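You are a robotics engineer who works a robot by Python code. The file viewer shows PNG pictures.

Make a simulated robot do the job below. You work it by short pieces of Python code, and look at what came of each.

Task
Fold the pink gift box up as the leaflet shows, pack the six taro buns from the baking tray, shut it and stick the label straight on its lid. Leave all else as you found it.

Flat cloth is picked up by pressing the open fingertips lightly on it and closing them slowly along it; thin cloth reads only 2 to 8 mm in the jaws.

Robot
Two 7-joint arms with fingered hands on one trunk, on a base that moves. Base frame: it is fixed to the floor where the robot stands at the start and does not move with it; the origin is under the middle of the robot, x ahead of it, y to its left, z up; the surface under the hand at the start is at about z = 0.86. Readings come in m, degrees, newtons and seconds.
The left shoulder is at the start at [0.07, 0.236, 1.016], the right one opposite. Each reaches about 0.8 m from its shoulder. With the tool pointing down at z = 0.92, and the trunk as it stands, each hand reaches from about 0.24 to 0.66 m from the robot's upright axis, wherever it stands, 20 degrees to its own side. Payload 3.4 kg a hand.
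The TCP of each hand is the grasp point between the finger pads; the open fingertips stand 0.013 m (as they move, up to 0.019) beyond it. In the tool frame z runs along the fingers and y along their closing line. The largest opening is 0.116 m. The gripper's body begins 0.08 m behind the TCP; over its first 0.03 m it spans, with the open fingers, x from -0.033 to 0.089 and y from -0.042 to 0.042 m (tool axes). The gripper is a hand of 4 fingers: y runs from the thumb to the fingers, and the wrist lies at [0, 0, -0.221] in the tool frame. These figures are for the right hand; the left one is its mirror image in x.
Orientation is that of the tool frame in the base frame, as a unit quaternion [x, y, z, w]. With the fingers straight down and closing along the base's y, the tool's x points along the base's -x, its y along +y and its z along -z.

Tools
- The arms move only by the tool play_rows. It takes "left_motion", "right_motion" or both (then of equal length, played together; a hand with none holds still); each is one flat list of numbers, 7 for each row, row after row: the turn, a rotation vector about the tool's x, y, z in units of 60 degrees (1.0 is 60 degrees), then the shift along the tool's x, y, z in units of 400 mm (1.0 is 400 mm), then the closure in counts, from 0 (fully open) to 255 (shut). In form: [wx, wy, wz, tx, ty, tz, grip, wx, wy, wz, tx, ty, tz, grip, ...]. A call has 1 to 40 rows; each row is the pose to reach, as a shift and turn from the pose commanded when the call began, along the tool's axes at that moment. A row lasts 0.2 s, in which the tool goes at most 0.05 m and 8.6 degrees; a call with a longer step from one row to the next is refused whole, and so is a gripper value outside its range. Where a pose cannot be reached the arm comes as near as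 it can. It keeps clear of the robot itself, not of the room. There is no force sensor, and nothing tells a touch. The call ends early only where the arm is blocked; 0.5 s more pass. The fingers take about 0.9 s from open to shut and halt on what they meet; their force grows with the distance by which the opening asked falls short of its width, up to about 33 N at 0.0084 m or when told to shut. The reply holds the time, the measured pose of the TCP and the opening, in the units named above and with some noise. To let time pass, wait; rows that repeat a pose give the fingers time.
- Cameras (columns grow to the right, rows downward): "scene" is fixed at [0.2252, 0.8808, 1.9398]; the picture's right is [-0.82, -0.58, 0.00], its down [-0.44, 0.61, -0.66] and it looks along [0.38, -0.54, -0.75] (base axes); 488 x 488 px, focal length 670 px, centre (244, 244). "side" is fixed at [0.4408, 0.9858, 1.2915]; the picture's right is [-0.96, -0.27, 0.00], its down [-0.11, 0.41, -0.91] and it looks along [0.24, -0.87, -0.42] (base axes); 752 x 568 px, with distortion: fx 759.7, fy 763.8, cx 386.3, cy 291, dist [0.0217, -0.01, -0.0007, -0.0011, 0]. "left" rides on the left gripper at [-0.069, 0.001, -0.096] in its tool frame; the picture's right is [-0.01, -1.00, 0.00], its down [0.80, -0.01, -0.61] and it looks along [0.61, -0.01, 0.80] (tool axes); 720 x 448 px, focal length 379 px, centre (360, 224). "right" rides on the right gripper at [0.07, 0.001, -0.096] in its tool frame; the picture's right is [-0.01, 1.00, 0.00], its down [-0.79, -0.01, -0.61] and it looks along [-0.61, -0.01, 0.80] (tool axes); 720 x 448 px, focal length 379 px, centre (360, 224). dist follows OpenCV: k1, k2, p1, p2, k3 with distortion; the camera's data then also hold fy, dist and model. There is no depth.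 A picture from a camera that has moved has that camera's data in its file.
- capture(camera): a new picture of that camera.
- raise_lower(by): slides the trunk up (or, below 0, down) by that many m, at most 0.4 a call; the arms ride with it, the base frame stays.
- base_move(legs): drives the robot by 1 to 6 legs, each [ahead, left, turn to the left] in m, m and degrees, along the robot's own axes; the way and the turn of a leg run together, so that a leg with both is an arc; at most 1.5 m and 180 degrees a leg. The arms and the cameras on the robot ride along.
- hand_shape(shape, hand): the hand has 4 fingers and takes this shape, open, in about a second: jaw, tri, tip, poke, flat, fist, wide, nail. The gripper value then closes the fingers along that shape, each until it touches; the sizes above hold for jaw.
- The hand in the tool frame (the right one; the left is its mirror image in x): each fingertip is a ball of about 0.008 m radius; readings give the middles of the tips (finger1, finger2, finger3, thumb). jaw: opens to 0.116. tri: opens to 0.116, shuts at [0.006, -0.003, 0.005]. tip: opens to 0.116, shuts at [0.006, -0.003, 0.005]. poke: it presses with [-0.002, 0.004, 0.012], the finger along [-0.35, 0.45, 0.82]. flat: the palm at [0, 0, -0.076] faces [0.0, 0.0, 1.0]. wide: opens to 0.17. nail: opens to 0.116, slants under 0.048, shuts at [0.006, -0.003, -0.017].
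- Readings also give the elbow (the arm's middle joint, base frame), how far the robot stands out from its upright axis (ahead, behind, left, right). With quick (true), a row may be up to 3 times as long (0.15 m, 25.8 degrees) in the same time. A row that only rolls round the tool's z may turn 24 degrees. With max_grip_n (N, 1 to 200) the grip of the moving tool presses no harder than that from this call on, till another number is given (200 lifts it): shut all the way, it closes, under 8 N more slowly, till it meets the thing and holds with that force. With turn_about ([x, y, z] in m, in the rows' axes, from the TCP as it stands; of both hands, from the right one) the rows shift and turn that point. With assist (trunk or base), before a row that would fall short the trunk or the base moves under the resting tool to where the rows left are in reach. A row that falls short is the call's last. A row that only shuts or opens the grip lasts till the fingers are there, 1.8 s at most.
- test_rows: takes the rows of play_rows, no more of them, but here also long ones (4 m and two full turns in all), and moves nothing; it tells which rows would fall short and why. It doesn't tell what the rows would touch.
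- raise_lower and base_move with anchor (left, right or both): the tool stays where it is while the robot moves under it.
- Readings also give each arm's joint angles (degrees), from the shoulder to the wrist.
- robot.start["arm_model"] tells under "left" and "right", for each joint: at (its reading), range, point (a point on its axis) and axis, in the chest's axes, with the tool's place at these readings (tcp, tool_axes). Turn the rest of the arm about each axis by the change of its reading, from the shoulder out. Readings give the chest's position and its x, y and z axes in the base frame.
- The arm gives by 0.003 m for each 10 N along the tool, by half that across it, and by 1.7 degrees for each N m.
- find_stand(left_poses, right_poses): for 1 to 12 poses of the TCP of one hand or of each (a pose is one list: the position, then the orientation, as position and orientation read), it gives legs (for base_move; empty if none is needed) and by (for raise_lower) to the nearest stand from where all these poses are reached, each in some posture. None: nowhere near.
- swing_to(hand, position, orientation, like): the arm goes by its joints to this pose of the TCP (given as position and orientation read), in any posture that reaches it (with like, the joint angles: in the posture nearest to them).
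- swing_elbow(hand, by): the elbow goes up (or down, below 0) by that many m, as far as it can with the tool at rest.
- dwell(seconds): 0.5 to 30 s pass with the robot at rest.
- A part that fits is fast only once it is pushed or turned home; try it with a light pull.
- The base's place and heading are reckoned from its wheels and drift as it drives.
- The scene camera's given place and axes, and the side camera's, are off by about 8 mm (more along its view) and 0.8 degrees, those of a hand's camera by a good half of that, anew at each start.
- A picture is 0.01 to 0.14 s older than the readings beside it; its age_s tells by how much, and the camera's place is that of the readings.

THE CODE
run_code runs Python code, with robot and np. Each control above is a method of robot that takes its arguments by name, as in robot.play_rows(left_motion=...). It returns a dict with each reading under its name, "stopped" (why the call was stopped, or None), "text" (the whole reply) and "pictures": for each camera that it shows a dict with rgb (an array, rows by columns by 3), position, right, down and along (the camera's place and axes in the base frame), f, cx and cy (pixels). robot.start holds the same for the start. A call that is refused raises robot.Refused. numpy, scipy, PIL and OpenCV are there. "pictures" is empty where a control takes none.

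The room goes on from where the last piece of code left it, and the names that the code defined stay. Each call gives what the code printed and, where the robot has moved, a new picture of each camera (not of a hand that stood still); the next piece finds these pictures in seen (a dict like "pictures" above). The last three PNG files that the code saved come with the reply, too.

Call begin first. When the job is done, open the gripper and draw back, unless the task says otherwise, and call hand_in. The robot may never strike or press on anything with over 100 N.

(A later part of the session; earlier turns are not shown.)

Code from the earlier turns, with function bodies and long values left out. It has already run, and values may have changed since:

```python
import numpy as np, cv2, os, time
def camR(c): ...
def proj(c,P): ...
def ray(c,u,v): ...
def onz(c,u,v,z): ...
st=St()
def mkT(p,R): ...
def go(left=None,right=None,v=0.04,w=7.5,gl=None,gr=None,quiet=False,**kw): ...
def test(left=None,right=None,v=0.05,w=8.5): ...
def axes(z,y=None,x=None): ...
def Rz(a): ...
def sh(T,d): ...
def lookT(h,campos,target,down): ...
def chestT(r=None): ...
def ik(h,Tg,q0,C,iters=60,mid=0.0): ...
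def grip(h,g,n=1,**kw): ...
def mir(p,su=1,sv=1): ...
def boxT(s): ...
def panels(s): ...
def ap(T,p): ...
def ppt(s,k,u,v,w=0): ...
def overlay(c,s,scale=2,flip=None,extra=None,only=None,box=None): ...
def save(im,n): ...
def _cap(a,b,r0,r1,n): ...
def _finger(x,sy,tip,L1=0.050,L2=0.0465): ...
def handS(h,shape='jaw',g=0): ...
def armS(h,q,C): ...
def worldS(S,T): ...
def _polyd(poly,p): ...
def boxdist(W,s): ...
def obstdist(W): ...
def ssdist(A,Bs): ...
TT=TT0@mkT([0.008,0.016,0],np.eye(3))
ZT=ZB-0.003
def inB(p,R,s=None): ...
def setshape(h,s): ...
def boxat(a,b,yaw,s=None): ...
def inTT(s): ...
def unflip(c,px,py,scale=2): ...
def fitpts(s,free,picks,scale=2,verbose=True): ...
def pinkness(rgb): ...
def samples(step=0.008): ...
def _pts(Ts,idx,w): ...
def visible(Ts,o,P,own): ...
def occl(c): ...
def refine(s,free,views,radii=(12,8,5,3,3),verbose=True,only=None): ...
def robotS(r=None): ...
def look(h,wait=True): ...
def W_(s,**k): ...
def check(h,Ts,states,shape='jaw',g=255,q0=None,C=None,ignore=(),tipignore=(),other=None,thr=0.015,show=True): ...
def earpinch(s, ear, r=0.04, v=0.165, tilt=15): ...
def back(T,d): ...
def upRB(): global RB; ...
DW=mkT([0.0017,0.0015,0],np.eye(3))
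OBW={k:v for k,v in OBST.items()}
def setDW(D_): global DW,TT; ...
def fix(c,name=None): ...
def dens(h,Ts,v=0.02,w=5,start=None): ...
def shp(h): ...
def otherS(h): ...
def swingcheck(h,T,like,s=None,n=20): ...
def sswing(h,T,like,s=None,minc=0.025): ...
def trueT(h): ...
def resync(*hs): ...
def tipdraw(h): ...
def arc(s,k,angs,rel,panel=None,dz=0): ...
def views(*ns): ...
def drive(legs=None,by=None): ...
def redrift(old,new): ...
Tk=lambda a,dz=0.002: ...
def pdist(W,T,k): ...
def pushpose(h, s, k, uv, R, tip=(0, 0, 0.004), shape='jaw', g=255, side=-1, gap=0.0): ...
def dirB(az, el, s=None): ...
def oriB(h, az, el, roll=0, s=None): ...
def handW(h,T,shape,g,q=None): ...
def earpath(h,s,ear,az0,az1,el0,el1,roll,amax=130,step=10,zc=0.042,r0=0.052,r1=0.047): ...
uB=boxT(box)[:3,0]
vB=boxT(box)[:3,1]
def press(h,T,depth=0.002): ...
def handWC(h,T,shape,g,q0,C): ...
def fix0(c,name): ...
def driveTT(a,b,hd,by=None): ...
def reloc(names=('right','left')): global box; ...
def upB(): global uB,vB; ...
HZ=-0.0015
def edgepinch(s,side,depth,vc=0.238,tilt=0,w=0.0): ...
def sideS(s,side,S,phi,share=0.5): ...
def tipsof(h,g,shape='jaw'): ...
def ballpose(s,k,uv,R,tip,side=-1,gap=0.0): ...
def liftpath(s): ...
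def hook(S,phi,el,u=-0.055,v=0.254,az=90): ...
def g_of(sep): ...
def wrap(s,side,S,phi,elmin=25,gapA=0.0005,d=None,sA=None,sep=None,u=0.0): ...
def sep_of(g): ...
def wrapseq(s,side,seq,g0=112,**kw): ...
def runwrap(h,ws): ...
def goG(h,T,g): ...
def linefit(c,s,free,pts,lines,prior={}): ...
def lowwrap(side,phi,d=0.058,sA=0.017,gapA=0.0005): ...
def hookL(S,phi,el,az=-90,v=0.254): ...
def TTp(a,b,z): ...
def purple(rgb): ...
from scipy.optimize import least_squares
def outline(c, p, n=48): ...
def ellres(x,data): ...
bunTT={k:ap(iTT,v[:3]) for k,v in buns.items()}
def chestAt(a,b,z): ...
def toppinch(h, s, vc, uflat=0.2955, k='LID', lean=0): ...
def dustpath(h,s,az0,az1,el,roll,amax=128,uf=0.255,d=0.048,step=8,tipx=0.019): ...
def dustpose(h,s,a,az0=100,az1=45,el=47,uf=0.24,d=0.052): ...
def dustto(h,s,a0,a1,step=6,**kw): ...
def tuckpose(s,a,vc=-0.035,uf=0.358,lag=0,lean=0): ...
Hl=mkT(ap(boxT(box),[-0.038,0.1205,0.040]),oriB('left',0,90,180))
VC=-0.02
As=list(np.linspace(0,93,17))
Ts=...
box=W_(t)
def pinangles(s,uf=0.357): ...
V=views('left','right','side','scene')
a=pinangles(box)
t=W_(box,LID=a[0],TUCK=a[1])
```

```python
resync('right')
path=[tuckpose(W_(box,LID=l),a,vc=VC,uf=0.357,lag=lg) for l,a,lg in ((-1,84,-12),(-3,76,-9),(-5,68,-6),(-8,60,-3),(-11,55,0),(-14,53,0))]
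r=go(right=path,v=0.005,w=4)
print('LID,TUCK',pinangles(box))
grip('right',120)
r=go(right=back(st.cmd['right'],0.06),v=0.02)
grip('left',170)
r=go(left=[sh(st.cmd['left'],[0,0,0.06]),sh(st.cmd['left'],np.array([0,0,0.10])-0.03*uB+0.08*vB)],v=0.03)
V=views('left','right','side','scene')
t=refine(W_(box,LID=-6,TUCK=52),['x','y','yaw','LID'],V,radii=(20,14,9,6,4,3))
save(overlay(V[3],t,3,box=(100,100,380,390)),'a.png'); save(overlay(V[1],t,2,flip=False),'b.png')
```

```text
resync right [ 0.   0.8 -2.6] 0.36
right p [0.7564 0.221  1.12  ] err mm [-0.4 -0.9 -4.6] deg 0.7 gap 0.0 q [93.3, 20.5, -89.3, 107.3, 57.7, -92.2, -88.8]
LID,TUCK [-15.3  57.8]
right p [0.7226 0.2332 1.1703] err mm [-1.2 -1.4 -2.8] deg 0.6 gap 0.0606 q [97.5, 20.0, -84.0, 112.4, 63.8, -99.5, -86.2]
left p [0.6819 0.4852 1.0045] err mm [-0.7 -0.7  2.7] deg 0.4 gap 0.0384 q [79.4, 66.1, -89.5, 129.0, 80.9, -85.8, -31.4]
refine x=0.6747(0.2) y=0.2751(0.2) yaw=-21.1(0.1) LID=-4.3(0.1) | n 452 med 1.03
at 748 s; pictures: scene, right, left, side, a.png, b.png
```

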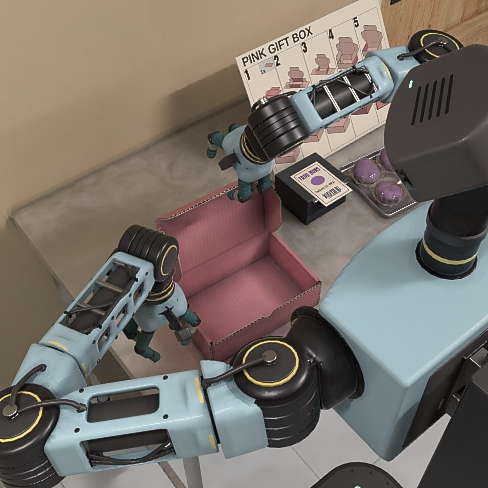

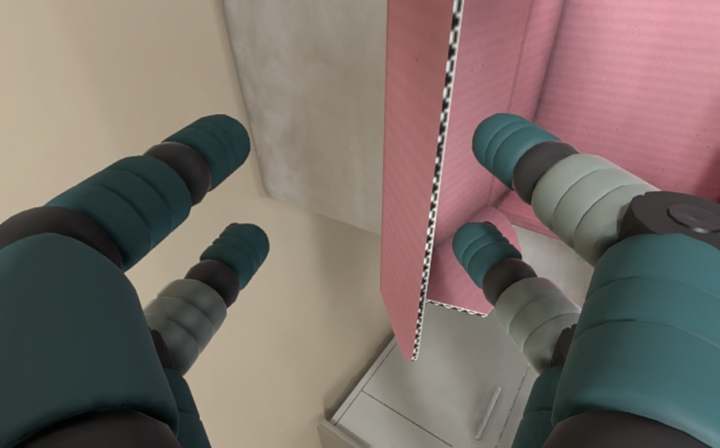

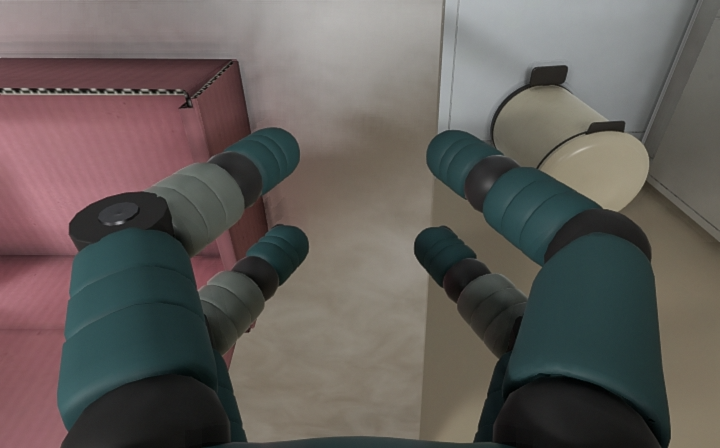

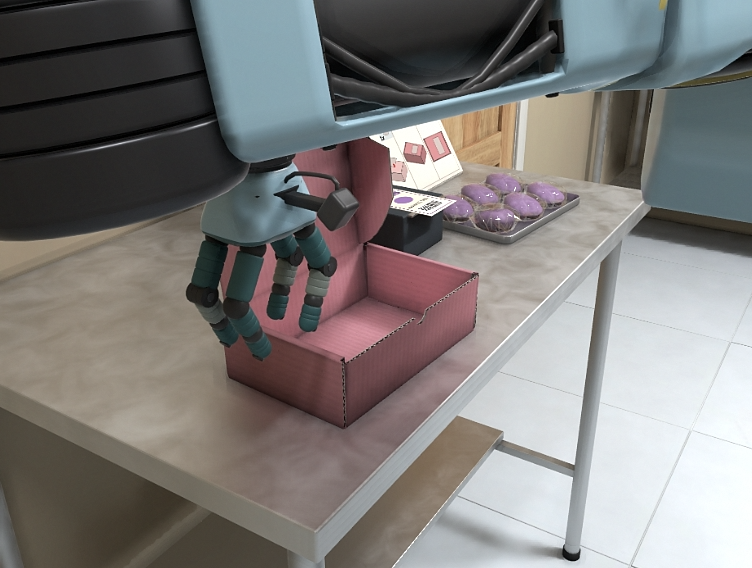

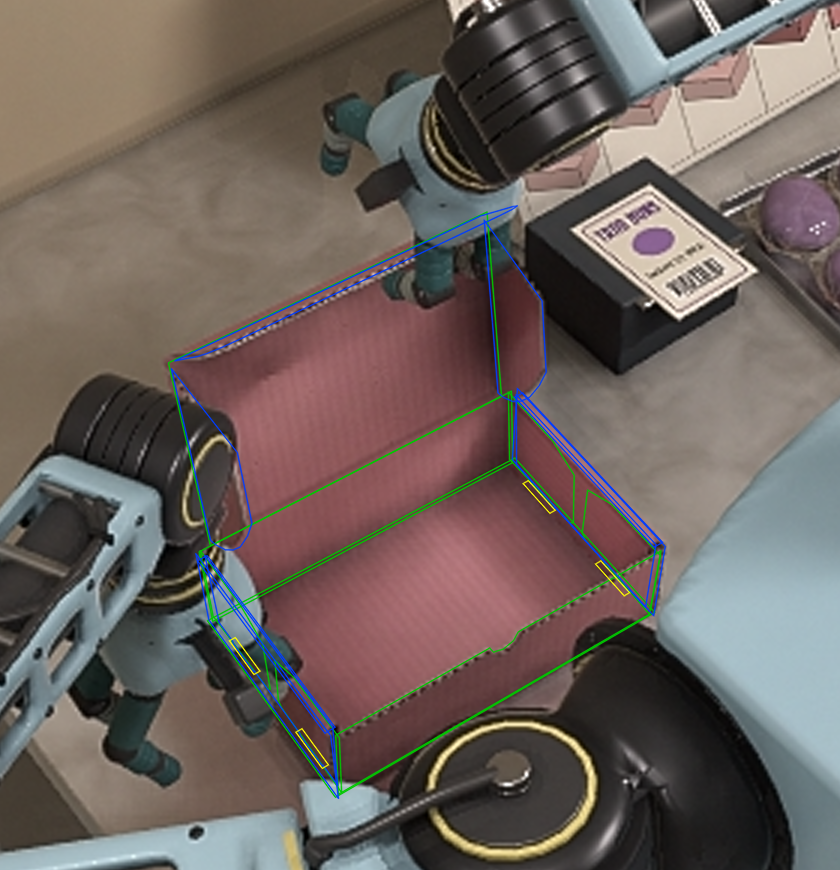

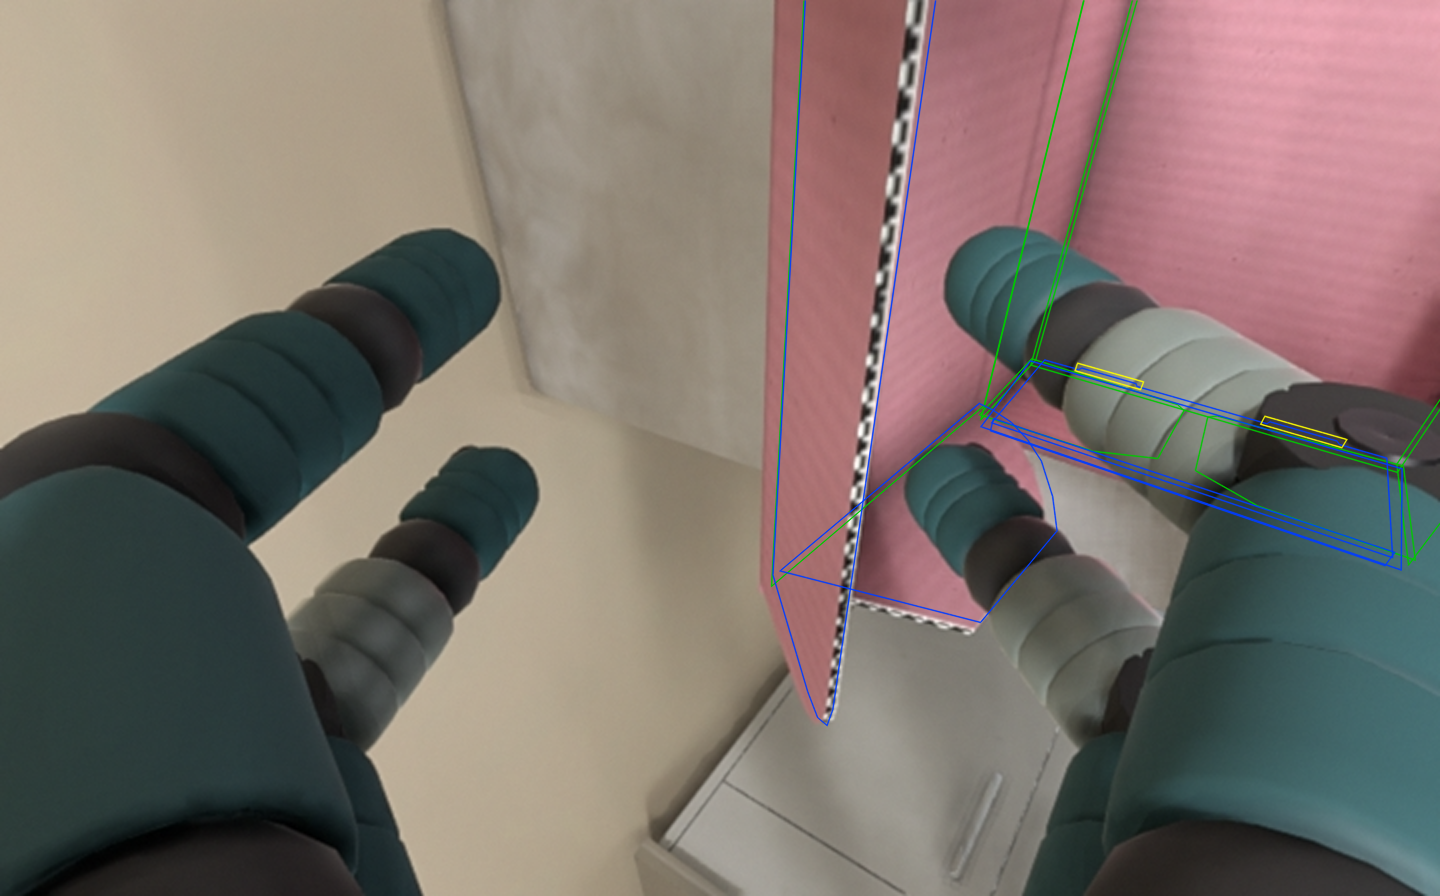

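```python
box=W_(t,LID=-5,TUCK=52,DL=93,DR=92); upB()
def trayT(): return TT@mkT([0.1848,-0.7656,0],Rz(-6.4))
TILT=12
def handR(yawT,tilt=TILT):
    # fingers down, leaning toward the robot, camera toward the robot; yawT: frame whose x is 'ahead'
    a=yawT[:3,0].copy(); a[2]=0; a/=np.linalg.norm(a); t=np.radians(tilt)
    return axes(a*np.sin(t)+np.array([0,0,-np.cos(t)]),x=-a)
def tipT(p,R): return mkT(np.array(p)-R@np.array([0,0,0.005]),R)
def placeT(u,v,z=0.0175,tilt=TILT): return tipT(ap(boxT(box),[u,v,z]),handR(boxT(box),tilt))
for (a,b,z) in ((-0.35,-0.42,1.17),(-0.35,-0.36,1.17),(-0.33,-0.38,1.20)):
    C=chestAt(a,b,z); print('===',a,b,z)
    Ts=[tipT(TTp(*bunTT[k][:2],zz),handR(trayT())) for k in ('FM','FR','BR','BM','BL','FL') for zz in (0.98,0.877,0.98)]
    q0,_=ik('right',Ts[0],[80,60,-70,100,85,-95,-50],C,mid=0.2)
    Q,E,_=check('right',Ts,box,'jaw',118,q0=q0,C=C,ignore=('tray','table'),thr=0.03)
    Ts=[Ts[-1],tipT(TTp(0.07,-0.55,0.98),handR(trayT())),placeT(-0.03,-0.04,0.11),placeT(-0.015,0.0,0.11),placeT(0.01,0.0,0.04),placeT(0.04,0.04),placeT(0.04,-0.04),placeT(-0.035,-0.04),placeT(-0.035,0.04)]
    Q,E,_=check('right',dens('right',Ts[1:],start=Ts[0]),box,'jaw',125,q0=Q[-1],C=C,ignore=('tray','table','base'),thr=0.03)
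```

```text
=== -0.35 -0.42 1.17
 IKerr 0.0000 margin 26 q0 [ 82.  72. -76. 107.  82. -89. -48.] q1 [ 89.  60. -84. 106.  82. -88. -38.] elbowmin 75
  near: disp 16.3@13 f1.6
 IKerr 0.0619 margin 1 q0 [ 91.  59. -85. 108.  82. -88. -34.] q1 [ 70. -22. -78.  54.  51. -90.  -8.] elbowmin 40
  near: F 4.7@42 f4.3, K 12.4@32 f2.13, IL 13.0@44 f1.6, IR 14.6@37 f4.6, PL 15.4@44 f2.6, KR 16.0@37 f3.6, FR 16.0@39 f4.6, KL 16.0@32 f2.6, FL 16.0@44 f1.6, LID 16.4@35 plate, PR 16.6@36 f3.6, DL 18.6@32 f2.5, TUCK 18.7@35 wrist, DR 18.8@36 f3.5, SL 20.0@44 f1.6, SR 21.0@37 f4.6
=== -0.35 -0.36 1.17
 IKerr 0.0000 margin 27 q0 [ 79.  77. -72. 102.  83. -87. -59.] q1 [ 86.  67. -79. 103.  82. -88. -47.] elbowmin 64
  near: disp 16.3@13 f1.6
 IKerr 0.0012 margin 1 q0 [ 87.  67. -81. 107.  82. -88. -44.] q1 [ 82. -15. -94.  65.  72. -84.  -4.] elbowmin 39
  near: F 4.7@42 f4.3, K 12.4@32 f2.13, IL 13.0@44 f1.6, IR 14.6@37 f4.6, PL 15.4@44 f2.6, KR 16.0@37 f3.6, FR 16.0@39 f4.6, KL 16.0@32 f2.6, FL 16.0@44 f1.6, LID 16.4@35 plate, PR 16.6@36 f3.6, DL 18.6@32 f2.5, TUCK 18.7@35 wrist, DR 18.8@36 f3.5, SL 20.0@44 f1.6, SR 21.0@37 f4.6
=== -0.33 -0.38 1.2
 IKerr 0.0000 margin 29 q0 [ 73.  80. -72. 109.  81. -83. -54.] q1 [ 79.  68. -77. 110.  78. -86. -42.] elbowmin 73
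  near: disp 16.3@13 f1.6
 IKerr 0.0088 margin 1 q0 [ 80.  68. -79. 113.  78. -86. -38.] q1 [ 76. -19. -94.  61.  66. -84.  -3.] elbowmin 43
  near: F 4.7@42 f4.3, K 12.4@32 f2.13, IL 13.0@44 f1.6, IR 14.6@37 f4.6, PL 15.4@44 f2.6, KR 16.0@37 f3.6, FR 16.0@39 f4.6, KL 16.0@32 f2.6, FL 16.0@44 f1.6, LID 16.4@35 plate, PR 16.6@36 f3.6, DL 18.6@32 f2.5, TUCK 18.7@35 wrist, DR 18.8@36 f3.5, SL 20.0@44 f1.6, SR 21.0@37 f4.6
at 748 s; pictures: none, as the robot has not moved
```

```python
c0=ap(np.linalg.inv(TT),chestT()[:3,3]); print(c0)
for (a,b,z) in ((c0[0],c0[1],1.18),(c0[0],c0[1],1.12),(-0.33,-0.29,1.16)):
    C=chestAt(a,b,z); print('===',a,b,z)
    Ts=[tipT(TTp(*bunTT[k][:2],zz),handR(trayT())) for k in ('FM','FR','BR','BM','BL','FL') for zz in (0.98,0.877,0.98)]
    q0,_=ik('right',Ts[0],[80,60,-70,100,85,-95,-50],C,mid=0.2)
    Q,E,_=check('right',Ts,box,'jaw',118,q0=q0,C=C,ignore=('tray','table'),thr=0.03)
    Ts=[Ts[-1],tipT(TTp(0.07,-0.55,0.98),handR(trayT())),placeT(-0.03,-0.04,0.11),placeT(-0.015,0.0,0.11),placeT(0.01,0.0,0.04),placeT(0.04,0.04),placeT(0.04,-0.04),placeT(-0.033,-0.04,tilt=4),placeT(-0.033,0.04,tilt=4)]
    Q,E,_=check('right',dens('right',Ts[1:],start=Ts[0]),box,'jaw',125,q0=Q[-1],C=C,ignore=('tray','table','base'),thr=0.016)
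```

```text
[-0.2862816  -0.26897668  1.2795    ]
=== -0.28628159974455575 -0.2689766837620398 1.18
 IKerr 0.0000 margin 27 q0 [ 68.  95. -66. 104.  89. -80. -73.] q1 [ 68.  88. -64. 112.  85. -84. -59.] elbowmin 64
  near: disp 16.3@13 f1.6
 IKerr 0.0000 margin 2 q0 [ 67.  88. -63. 116.  85. -84. -56.] q1 [ 85.   7. -98.  96.  80. -82.   5.] elbowmin 87
  near: K 12.4@32 f2.13, IL 13.0@32 f1.6, IR 14.6@36 f3.6, F 14.8@42 f1.4, PL 15.4@32 f2.6
=== -0.28628159974455575 -0.2689766837620398 1.12
 IKerr 0.0000 margin 18 q0 [ 75.  93. -62. 102.  90. -92. -74.] q1 [ 82.  86. -67. 109.  88. -94. -60.] elbowmin 64
  near: disp 16.3@13 f1.6
 IKerr 0.0000 margin 5 q0 [ 82.  86. -67. 113.  89. -94. -57.] q1 [ 95.   7. -97.  98.  90. -83.   5.] elbowmin 89
  near: K 12.4@32 f2.13, IL 13.0@32 f1.6, IR 14.6@36 f3.6, F 14.8@42 f1.4, PL 15.4@32 f2.6
=== -0.33 -0.29 1.16
 IKerr 0.0000 margin 26 q0 [ 76.  85. -68.  97.  86. -87. -71.] q1 [ 82.  77. -74. 103.  84. -89. -58.] elbowmin 55
  near: disp 16.3@13 f1.6
 IKerr 0.0000 margin 12 q0 [ 83.  78. -74. 107.  84. -89. -54.] q1 [ 86.   1. -96.  82.  83. -83.  -3.] elbowmin 71
  near: K 12.4@32 f2.13, IL 13.0@32 f1.6, IR 14.6@36 f3.6, F 14.8@42 f1.4, PL 15.4@32 f2.6
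at 748 s; pictures: none, as the robot has not moved
```

```python
Ra=sh(st.cmd['right'],-0.04*uB-0.12*vB+[0,0,0.01]); Rb=mkT(TTp(0.13,-0.70,1.15),handR(trayT(),5))
La=mkT(TTp(0.10,0.0,1.14),st.cmd['left'][:3,:3])
check('right',dens('right',[Ra,Rb]),box,'jaw',120,thr=0.04); print(test(right=[Ra,Rb])[:30],test(left=La)[:30])
r=go(right=[Ra,Rb],v=0.04); r=go(left=La,v=0.04)
setshape('left','wide'); setshape('right','wide')
driveTT(-0.33,-0.29,0,-0.115)
Lv=lookT('left',ap(boxT(box),[-0.10,0.235,0.23]),ap(boxT(box),[0.0,0.03,0.0]),[0,0,1])
print(np.round(ap(np.linalg.inv(boxT(box)),Lv[:3,3]),3),np.round(Lv[:3,2],2))
check('left',dens('left',[Lv]),box,'wide',0,thr=0.05); print(test(left=Lv)[:30])
```

```text
IKerr 0.0000 margin 7 q0 [106.  24. -90. 116.  70. -93. -84.] q1 [  94.   87.  -78.  107.   93. -101.  -63.] elbowmin 107
  near: TUCK 25.2@0 f2.13
every row is in reach
right fi every row is in reach
left fin
right p [ 0.5454 -0.1556  1.1488] err mm [ 0.2 -0.7 -1.2] deg 0.6 gap 0.0603 q [87.0, 87.2, -71.0, 107.4, 92.2, -101.4, -62.5]
left p [0.7182 0.5254 1.1417] err mm [-0.1  1.4  1.7] deg 0.5 gap 0.0384 q [97.0, 70.6, -81.2, 121.7, 100.2, -102.1, -42.3]
legs [[-0.043 -0.017  0.   ]
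 [ 0.     0.    -1.056]]
None [0.2172, 0.3737, -17.0]
chest in TT [-0.33  -0.288  1.162]
[-0.064  0.16   0.14 ] [ 0.02 -0.14 -0.99]
 IKerr 0.0000 margin 15 q0 [ 100.   70.  -85.  121.  101. -100.  -47.] q1 [  97.   65.  -87.  122.   99.  -89. -101.] elbowmin 121
  near: 
every row is in reach
left fin
at 762 s; pictures: scene, right, left, side
```

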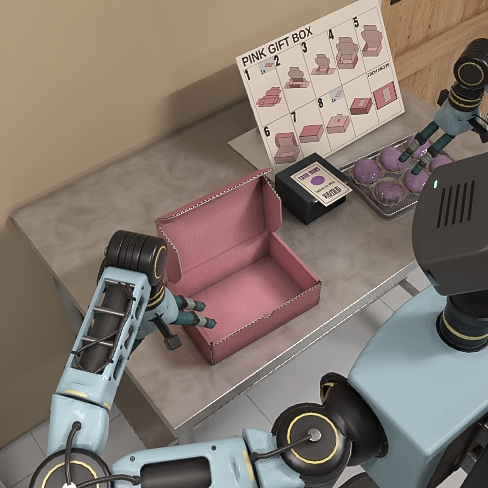

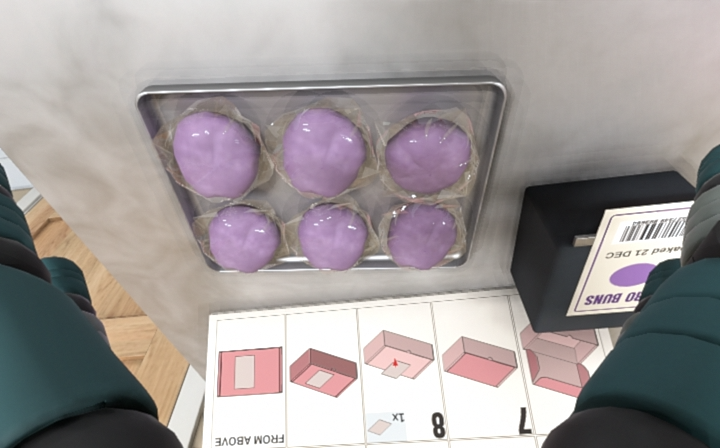

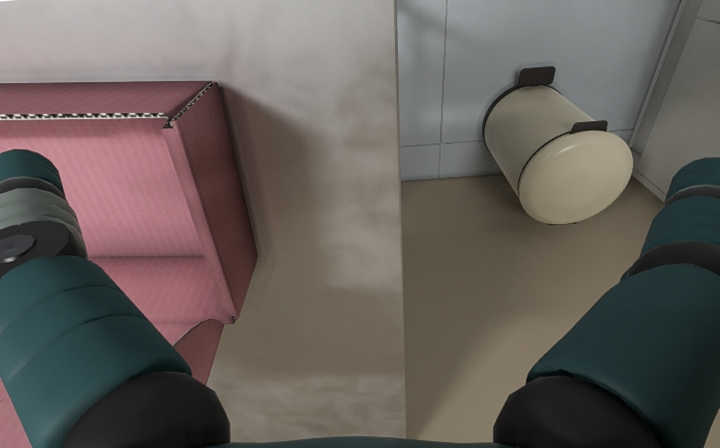

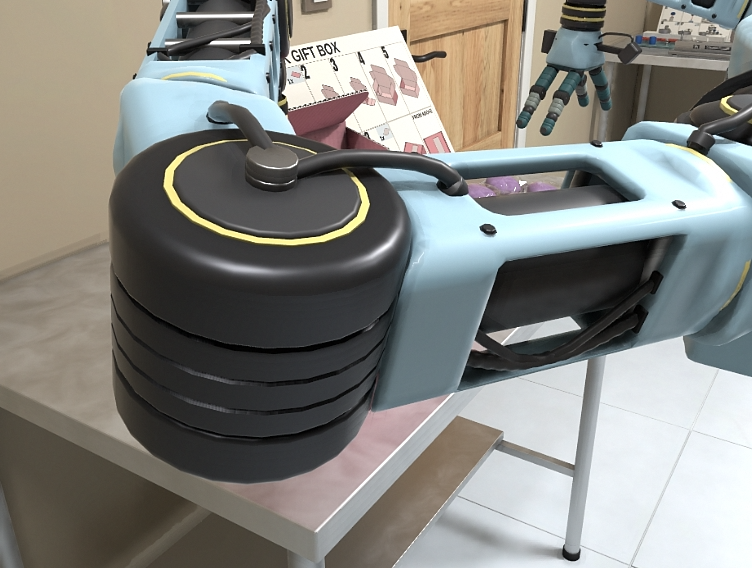

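```python
Lv=lookT('left',ap(boxT(box),[-0.07,0.275,0.27]),ap(boxT(box),[0.0,0.06,0.0]),[0,0,1])
print(np.round(ap(np.linalg.inv(boxT(box)),Lv[:3,3]),3),test(left=Lv)[:30])
r=go(left=Lv,v=0.04)
reloc(('left',))
V=views('left','right','scene')
box=refine(box,['x','y','yaw','LID'],[V[0],V[2]]); upB()
save(overlay(V[0],box,2),'a.png')
def buncentre(c,p,z=0.879):
    U=outline(c,p); D=np.array([ray(c,*u)[1] for u in U]); d=D.mean(0); o=np.array(c['position'])
    # centre of the outline cone
    w=np.linalg.lstsq(D,np.ones(len(D)),rcond=None)[0]; d=w/np.linalg.norm(w)
    return o+d*(z-o[2])/d[2]
iTT=np.linalg.inv(TT); BP={}
for k in bunTT:
    p=TTp(*bunTT[k][:2],0.879)
    for it in range(2): p=buncentre(V[1],p)
    BP[k]=p; print(k,np.round(ap(iTT,p),4),np.round((ap(iTT,p)-bunTT[k])*1000,1))
```

```text
[-0.047  0.203  0.174] every row is in reach
left fin
left p [0.7042 0.4832 1.0357] err mm [-0.1  1.6  0.3] deg 0.3 gap 0.1674 q [95.5, 63.6, -78.8, 113.5, 99.5, -101.0, -115.2]
refine x=0.6741(0.2) y=0.2777(0.3) yaw=-21.9(0.2) | n 91 med 1.69
refine x=0.6740(0.2) y=0.2777(0.3) yaw=-21.9(0.1) LID=-7.2(0.7) | n 324 med 0.63
BL [ 0.2513 -0.6951  0.879 ] [15.3 -1.  -3.6]
BM [ 0.2434 -0.7725  0.879 ] [16.  -1.4 -1.8]
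BR [ 0.2361 -0.8503  0.879 ] [17.6 -1.3  0.6]
FL [ 0.1717 -0.6901  0.879 ] [11.1 -6.2  4.2]
FM [ 0.1591 -0.7653  0.879 ] [16.5 -4.3 -1.6]
FR [ 0.1523 -0.8424  0.879 ] [19.  -4.9 -2.1]
at 765 s; pictures: scene, left, side, a.png
```

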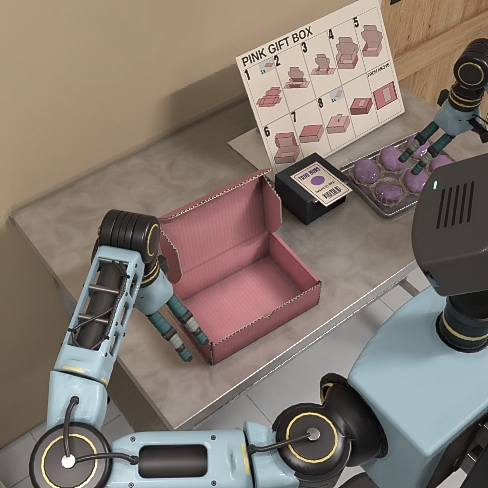

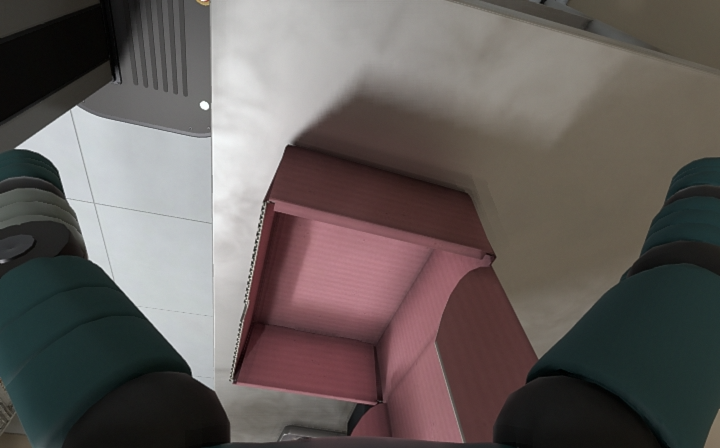

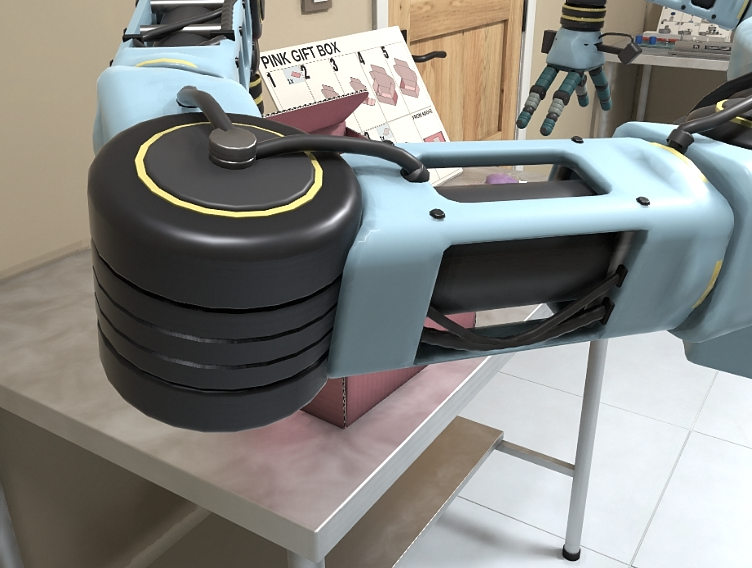

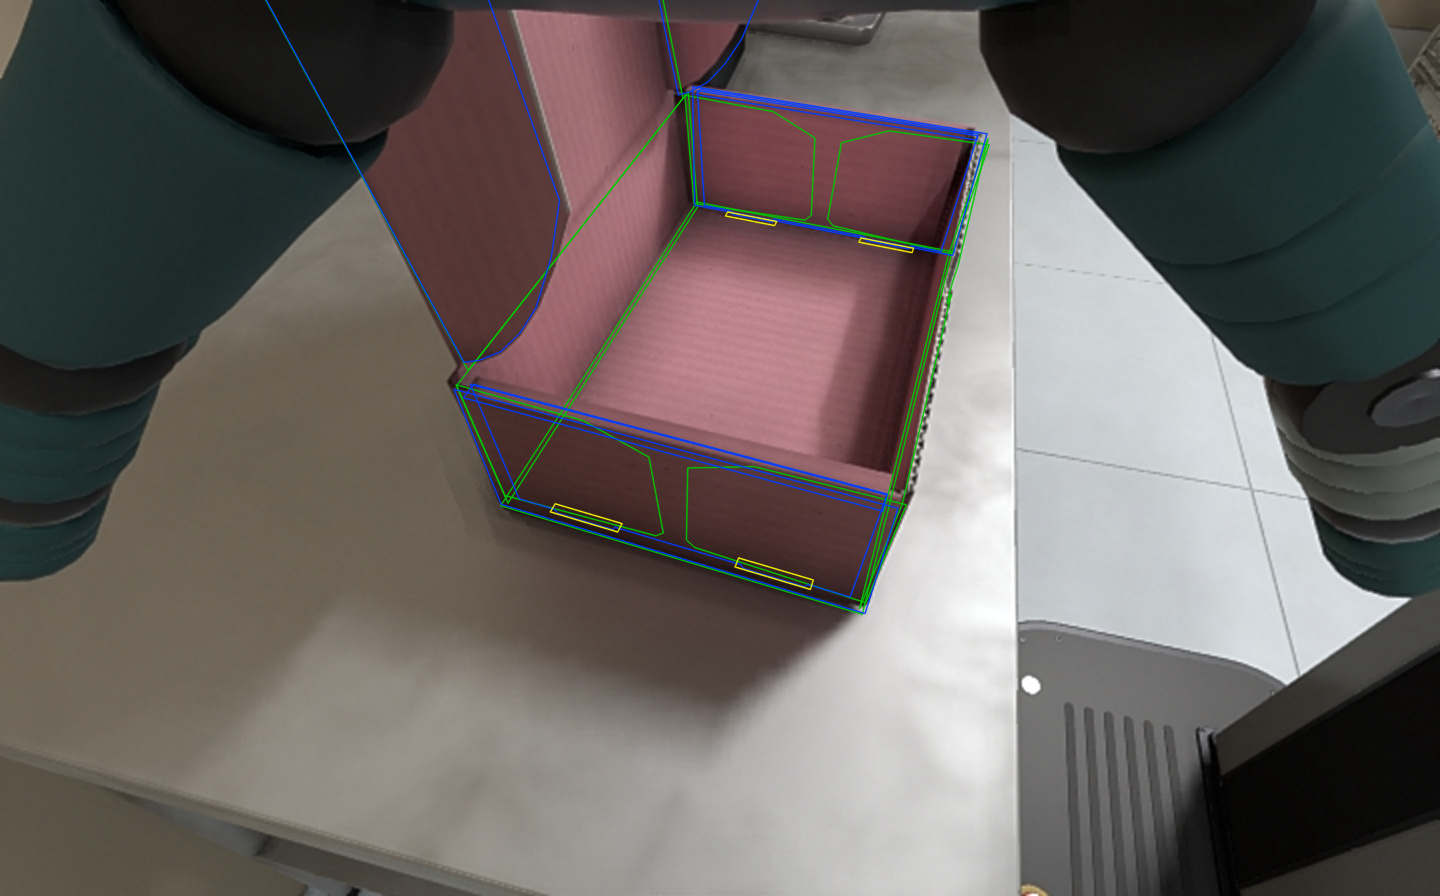

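```python
sc=V[2]
save(cv2.resize(sc['rgb'][110:230,330:480],None,fx=7,fy=7,interpolation=cv2.INTER_CUBIC),'a.png')
im=cv2.resize(sc['rgb'][110:230,330:480],None,fx=7,fy=7,interpolation=cv2.INTER_CUBIC).copy()
for k,p in BP.items():
    u,v=(proj(sc,p)-[330,110])*7; cv2.circle(im,(int(u),int(v)),4,(0,255,0),-1)
    u,v=(proj(sc,TTp(*bunTT[k][:2],0.879))-[330,110])*7; cv2.circle(im,(int(u),int(v)),4,(255,255,0),-1)
save(im,'a.png')
# table's front edge as the left camera sees it
e=[onz(V[0],*unflip(V[0],u,v),ZT) for u,v in ((1011,150),(1014,450),(1018,850))]
print(np.round([ap(iTT,p) for p in e],4))
```

```text
[[ 9.400e-03 -4.995e-01  8.588e-01]
 [ 3.600e-03 -2.250e-01  8.588e-01]
 [-1.000e-04 -5.330e-02  8.588e-01]]
at 765 s; pictures: a.png
```

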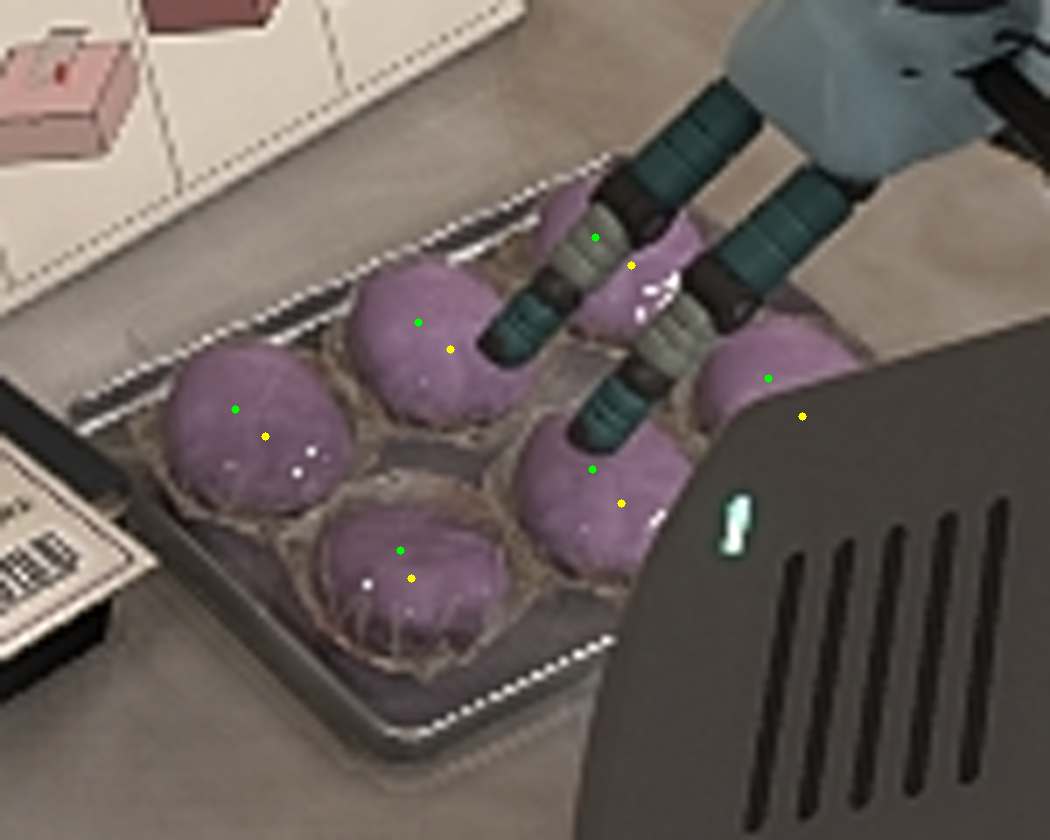

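```python
c_=np.array([box['x'],box['y'],0]); Dr=mkT(c_-Rz(1.2)@c_,Rz(1.2)); setDW(Dr@DW); iTT=np.linalg.inv(TT); aT,bT=TT[:3,0],TT[:3,1]
V=views('left','right','scene')
box=refine(box,['x','y','yaw','LID'],[V[0],V[2]]); upB()
# tray frame from the bun layout
Pm=np.mean(list(BP.values()),0); row=(BP['BL']-BP['BR']+BP['FM']*0+BP['FL']-BP['FR']); 
cs={nm:onz(V[1],u,v,0.874) for nm,(u,v) in {'fr':(141,92),'fl':(503,80),'bl':(468,264),'br':(209,267)}.items()}
tc=np.mean(list(cs.values()),0); yv=cs['fl']-cs['fr']+cs['bl']-cs['br']; yaw=np.degrees(np.arctan2(yv[1],yv[0]))-90
TRAY=mkT([tc[0],tc[1],0],Rz(yaw)); print('tray',np.round(ap(iTT,tc),4),yaw,{k:np.round(ap(np.linalg.inv(TRAY),p)[:2],4) for k,p in cs.items()})
print({k:np.round(ap(np.linalg.inv(TRAY),p)[:2],4) for k,p in BP.items()})
OBW['tray']=(np.linalg.inv(DW)@TRAY,np.array([-0.09,-0.122,0.859]),np.array([0.09,0.122,0.90])); setDW(DW)
setshape('right','jaw'); grip('right',112)
RT=handR(TRAY,10)
Tp=tipT(BP['FM']*[1,1,0]+[0,0,0.877],RT)
r=go(right=[sh(Tp,[0,0,0.10]),sh(Tp,[0,0,0.04])],v=0.03); resync('right')
c=views('right')[0]
p=BP['FM']
for it in range(2): p=buncentre(c,p)
print('again',np.round((p-BP['FM'])*1000,1))
def showtips(c,T,g,extra=[],scale=2):
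    im=cv2.resize(c['rgb'],None,fx=scale,fy=scale,interpolation=cv2.INTER_CUBIC).copy()
    y=0.0655-0.0575*g/255
    for P in [ap(T,[sx*0.019,sy*y,0.005]) for sx in (1,-1) for sy in (1,-1)]:
        u,v=proj(c,P)*scale; cv2.circle(im,(int(u),int(v)),int(scale*c['f']*0.008/((P-c['position'])@camR(c)[:,2])),(0,255,0),1,cv2.LINE_AA)
    for P in extra:
        u,v=proj(c,P)*scale; cv2.circle(im,(int(u),int(v)),4,(255,255,0),-1)
    return im[::-1,::-1]
save(showtips(c,Tp,112,[p]),'a.png')
```

```text
refine x=0.6744(0.2) y=0.2774(0.3) yaw=-21.1(0.1) LID=-6.5(0.3) | n 350 med 0.70
tray [ 0.1879 -0.768   0.874 ] -22.86565197631498 {'fr': array([-0.086 , -0.1183]), 'fl': array([-0.0877,  0.1181]), 'bl': array([0.0877, 0.124 ]), 'br': array([ 0.086 , -0.1238])}
{'BL': array([0.0457, 0.0761]), 'BM': array([ 0.045 , -0.0017]), 'BR': array([ 0.045 , -0.0798]), 'FL': array([-0.034 ,  0.0737]), 'FM': array([-0.0396, -0.0023]), 'FR': array([-0.0392, -0.0797])}
right p [ 0.5438 -0.2203  0.9204] err mm [-2.1  0.8 -1.5] deg 0.4 gap 0.0642 q [77.5, 81.0, -79.6, 93.5, 84.5, -78.8, -71.3]
resync right [-0.9  1.9 -0.5] 0.31
again [-3.3  3.8  0. ]
at 771 s; pictures: scene, right, side, a.png
```

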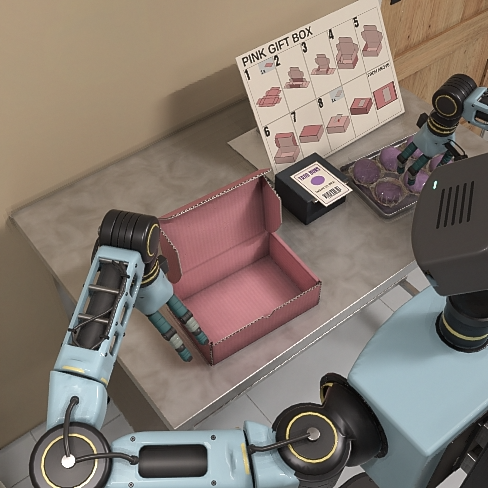

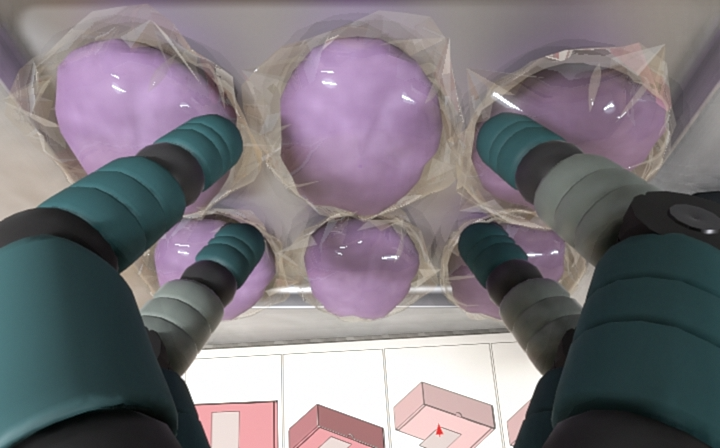

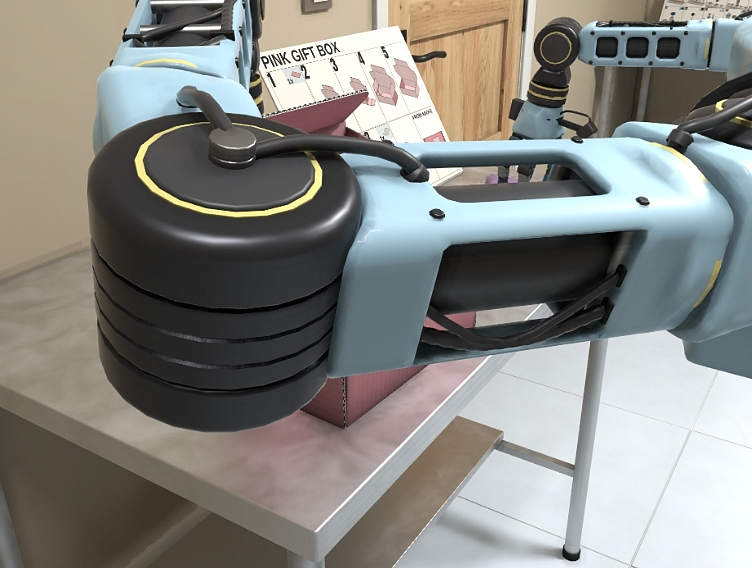

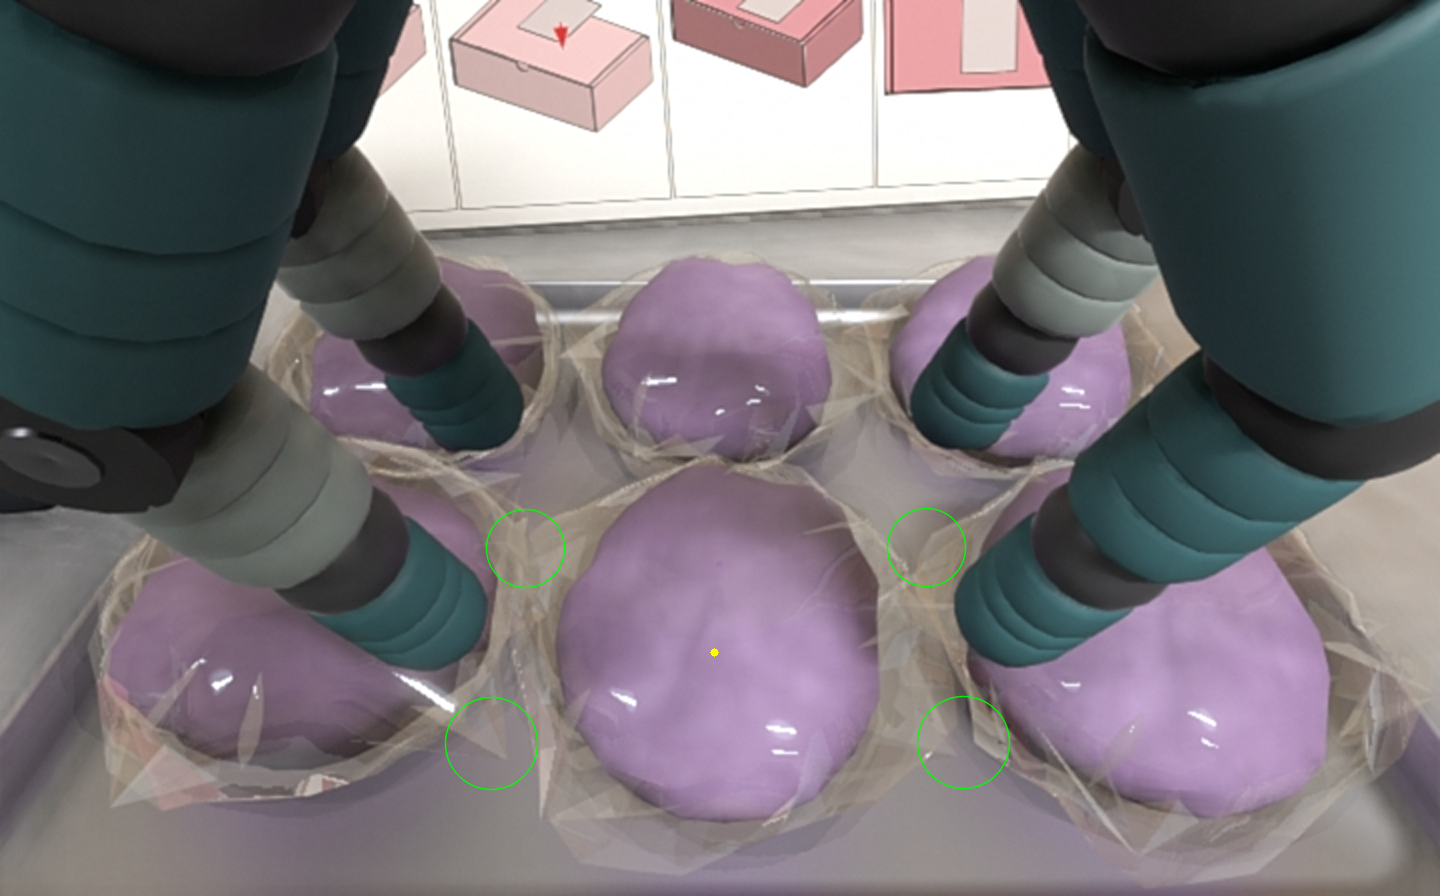

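```python
Tp=tipT(p*[1,1,0]+[0,0,0.877],RT)
r=go(right=[sh(Tp,[0,0,0.03]),Tp],v=0.008)
print(st.last['right_fingertips'])
grip('right',255,max_grip_n=5)
print(st.last['right_finger_gap'],st.last['right_fingertips'])
c1=look('right')
r=go(right=sh(Tp,[0,0,0.05]),v=0.008)
print(st.last['right_finger_gap'],st.last['right_fingertips'])
c2=views('right')[0]
save(np.vstack([c1['rgb'][::-1,::-1],c2['rgb'][::-1,::-1]]),'a.png')
```

```text
right p [ 0.5417 -0.2176  0.8853] err mm [-0.9 -0.3  3.4] deg 0.6 gap 0.0633 q [73.3, 81.0, -81.2, 92.9, 84.2, -72.4, -72.0]
[[0.0189, 0.0388, 0.0055], [-0.0186, 0.0379, 0.0035], [-0.019, -0.0399, 0.0049], [0.0181, -0.0397, 0.0045]]
0.0458 [[0.0189, 0.0295, 0.005], [-0.0192, 0.0316, 0.0059], [-0.0188, -0.0336, 0.0045], [0.0186, -0.0307, 0.0052]]
right p [ 0.5421 -0.2185  0.9322] err mm [-0.5 -1.2  0.3] deg 0.3 gap 0.0313 q [77.0, 81.7, -77.2, 94.1, 85.2, -80.3, -72.1]
0.0313 [[0.0192, 0.0251, 0.0035], [-0.0185, 0.0281, 0.0057], [-0.0192, -0.028, 0.0038], [0.0189, -0.0189, 0.0042]]
at 777 s; pictures: scene, right, side, a.png
```

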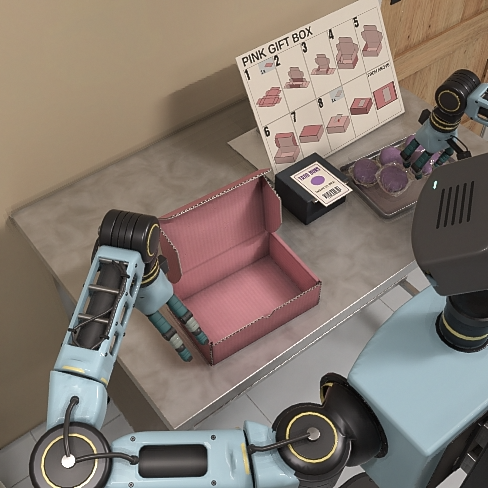

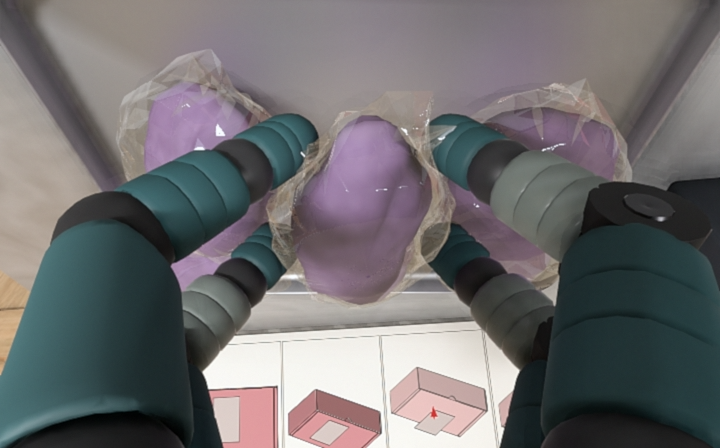

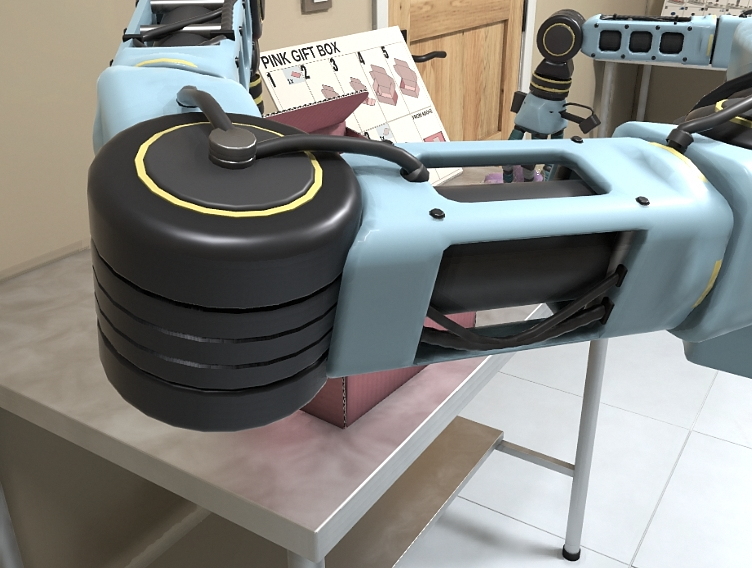

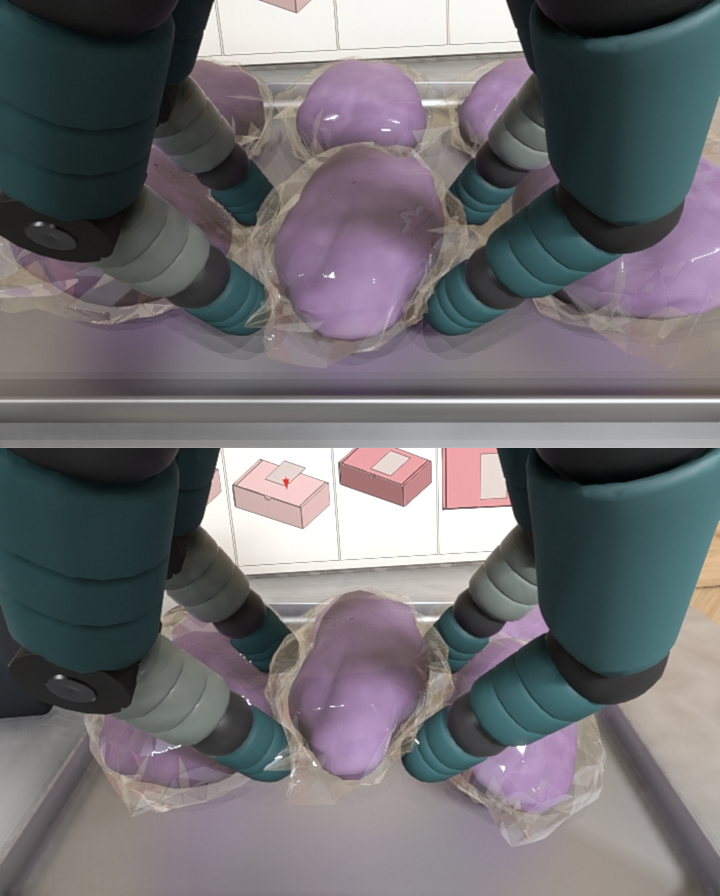

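```python
r=go(right=sh(Tp,[0,0,0.001]),v=0.012,quiet=True)
grip('right',118)
r=go(right=sh(Tp,[0,0,0.045]),v=0.012,quiet=True)
c1=views('right')[0]
st.last=robot.dwell(seconds=3)
c2=views('right')[0]
save(np.vstack([c['rgb'][::-1,::-1],c1['rgb'][::-1,::-1],c2['rgb'][::-1,::-1]]),'a.png')
```

```text
at 788 s; pictures: scene, right, side, a.png
```

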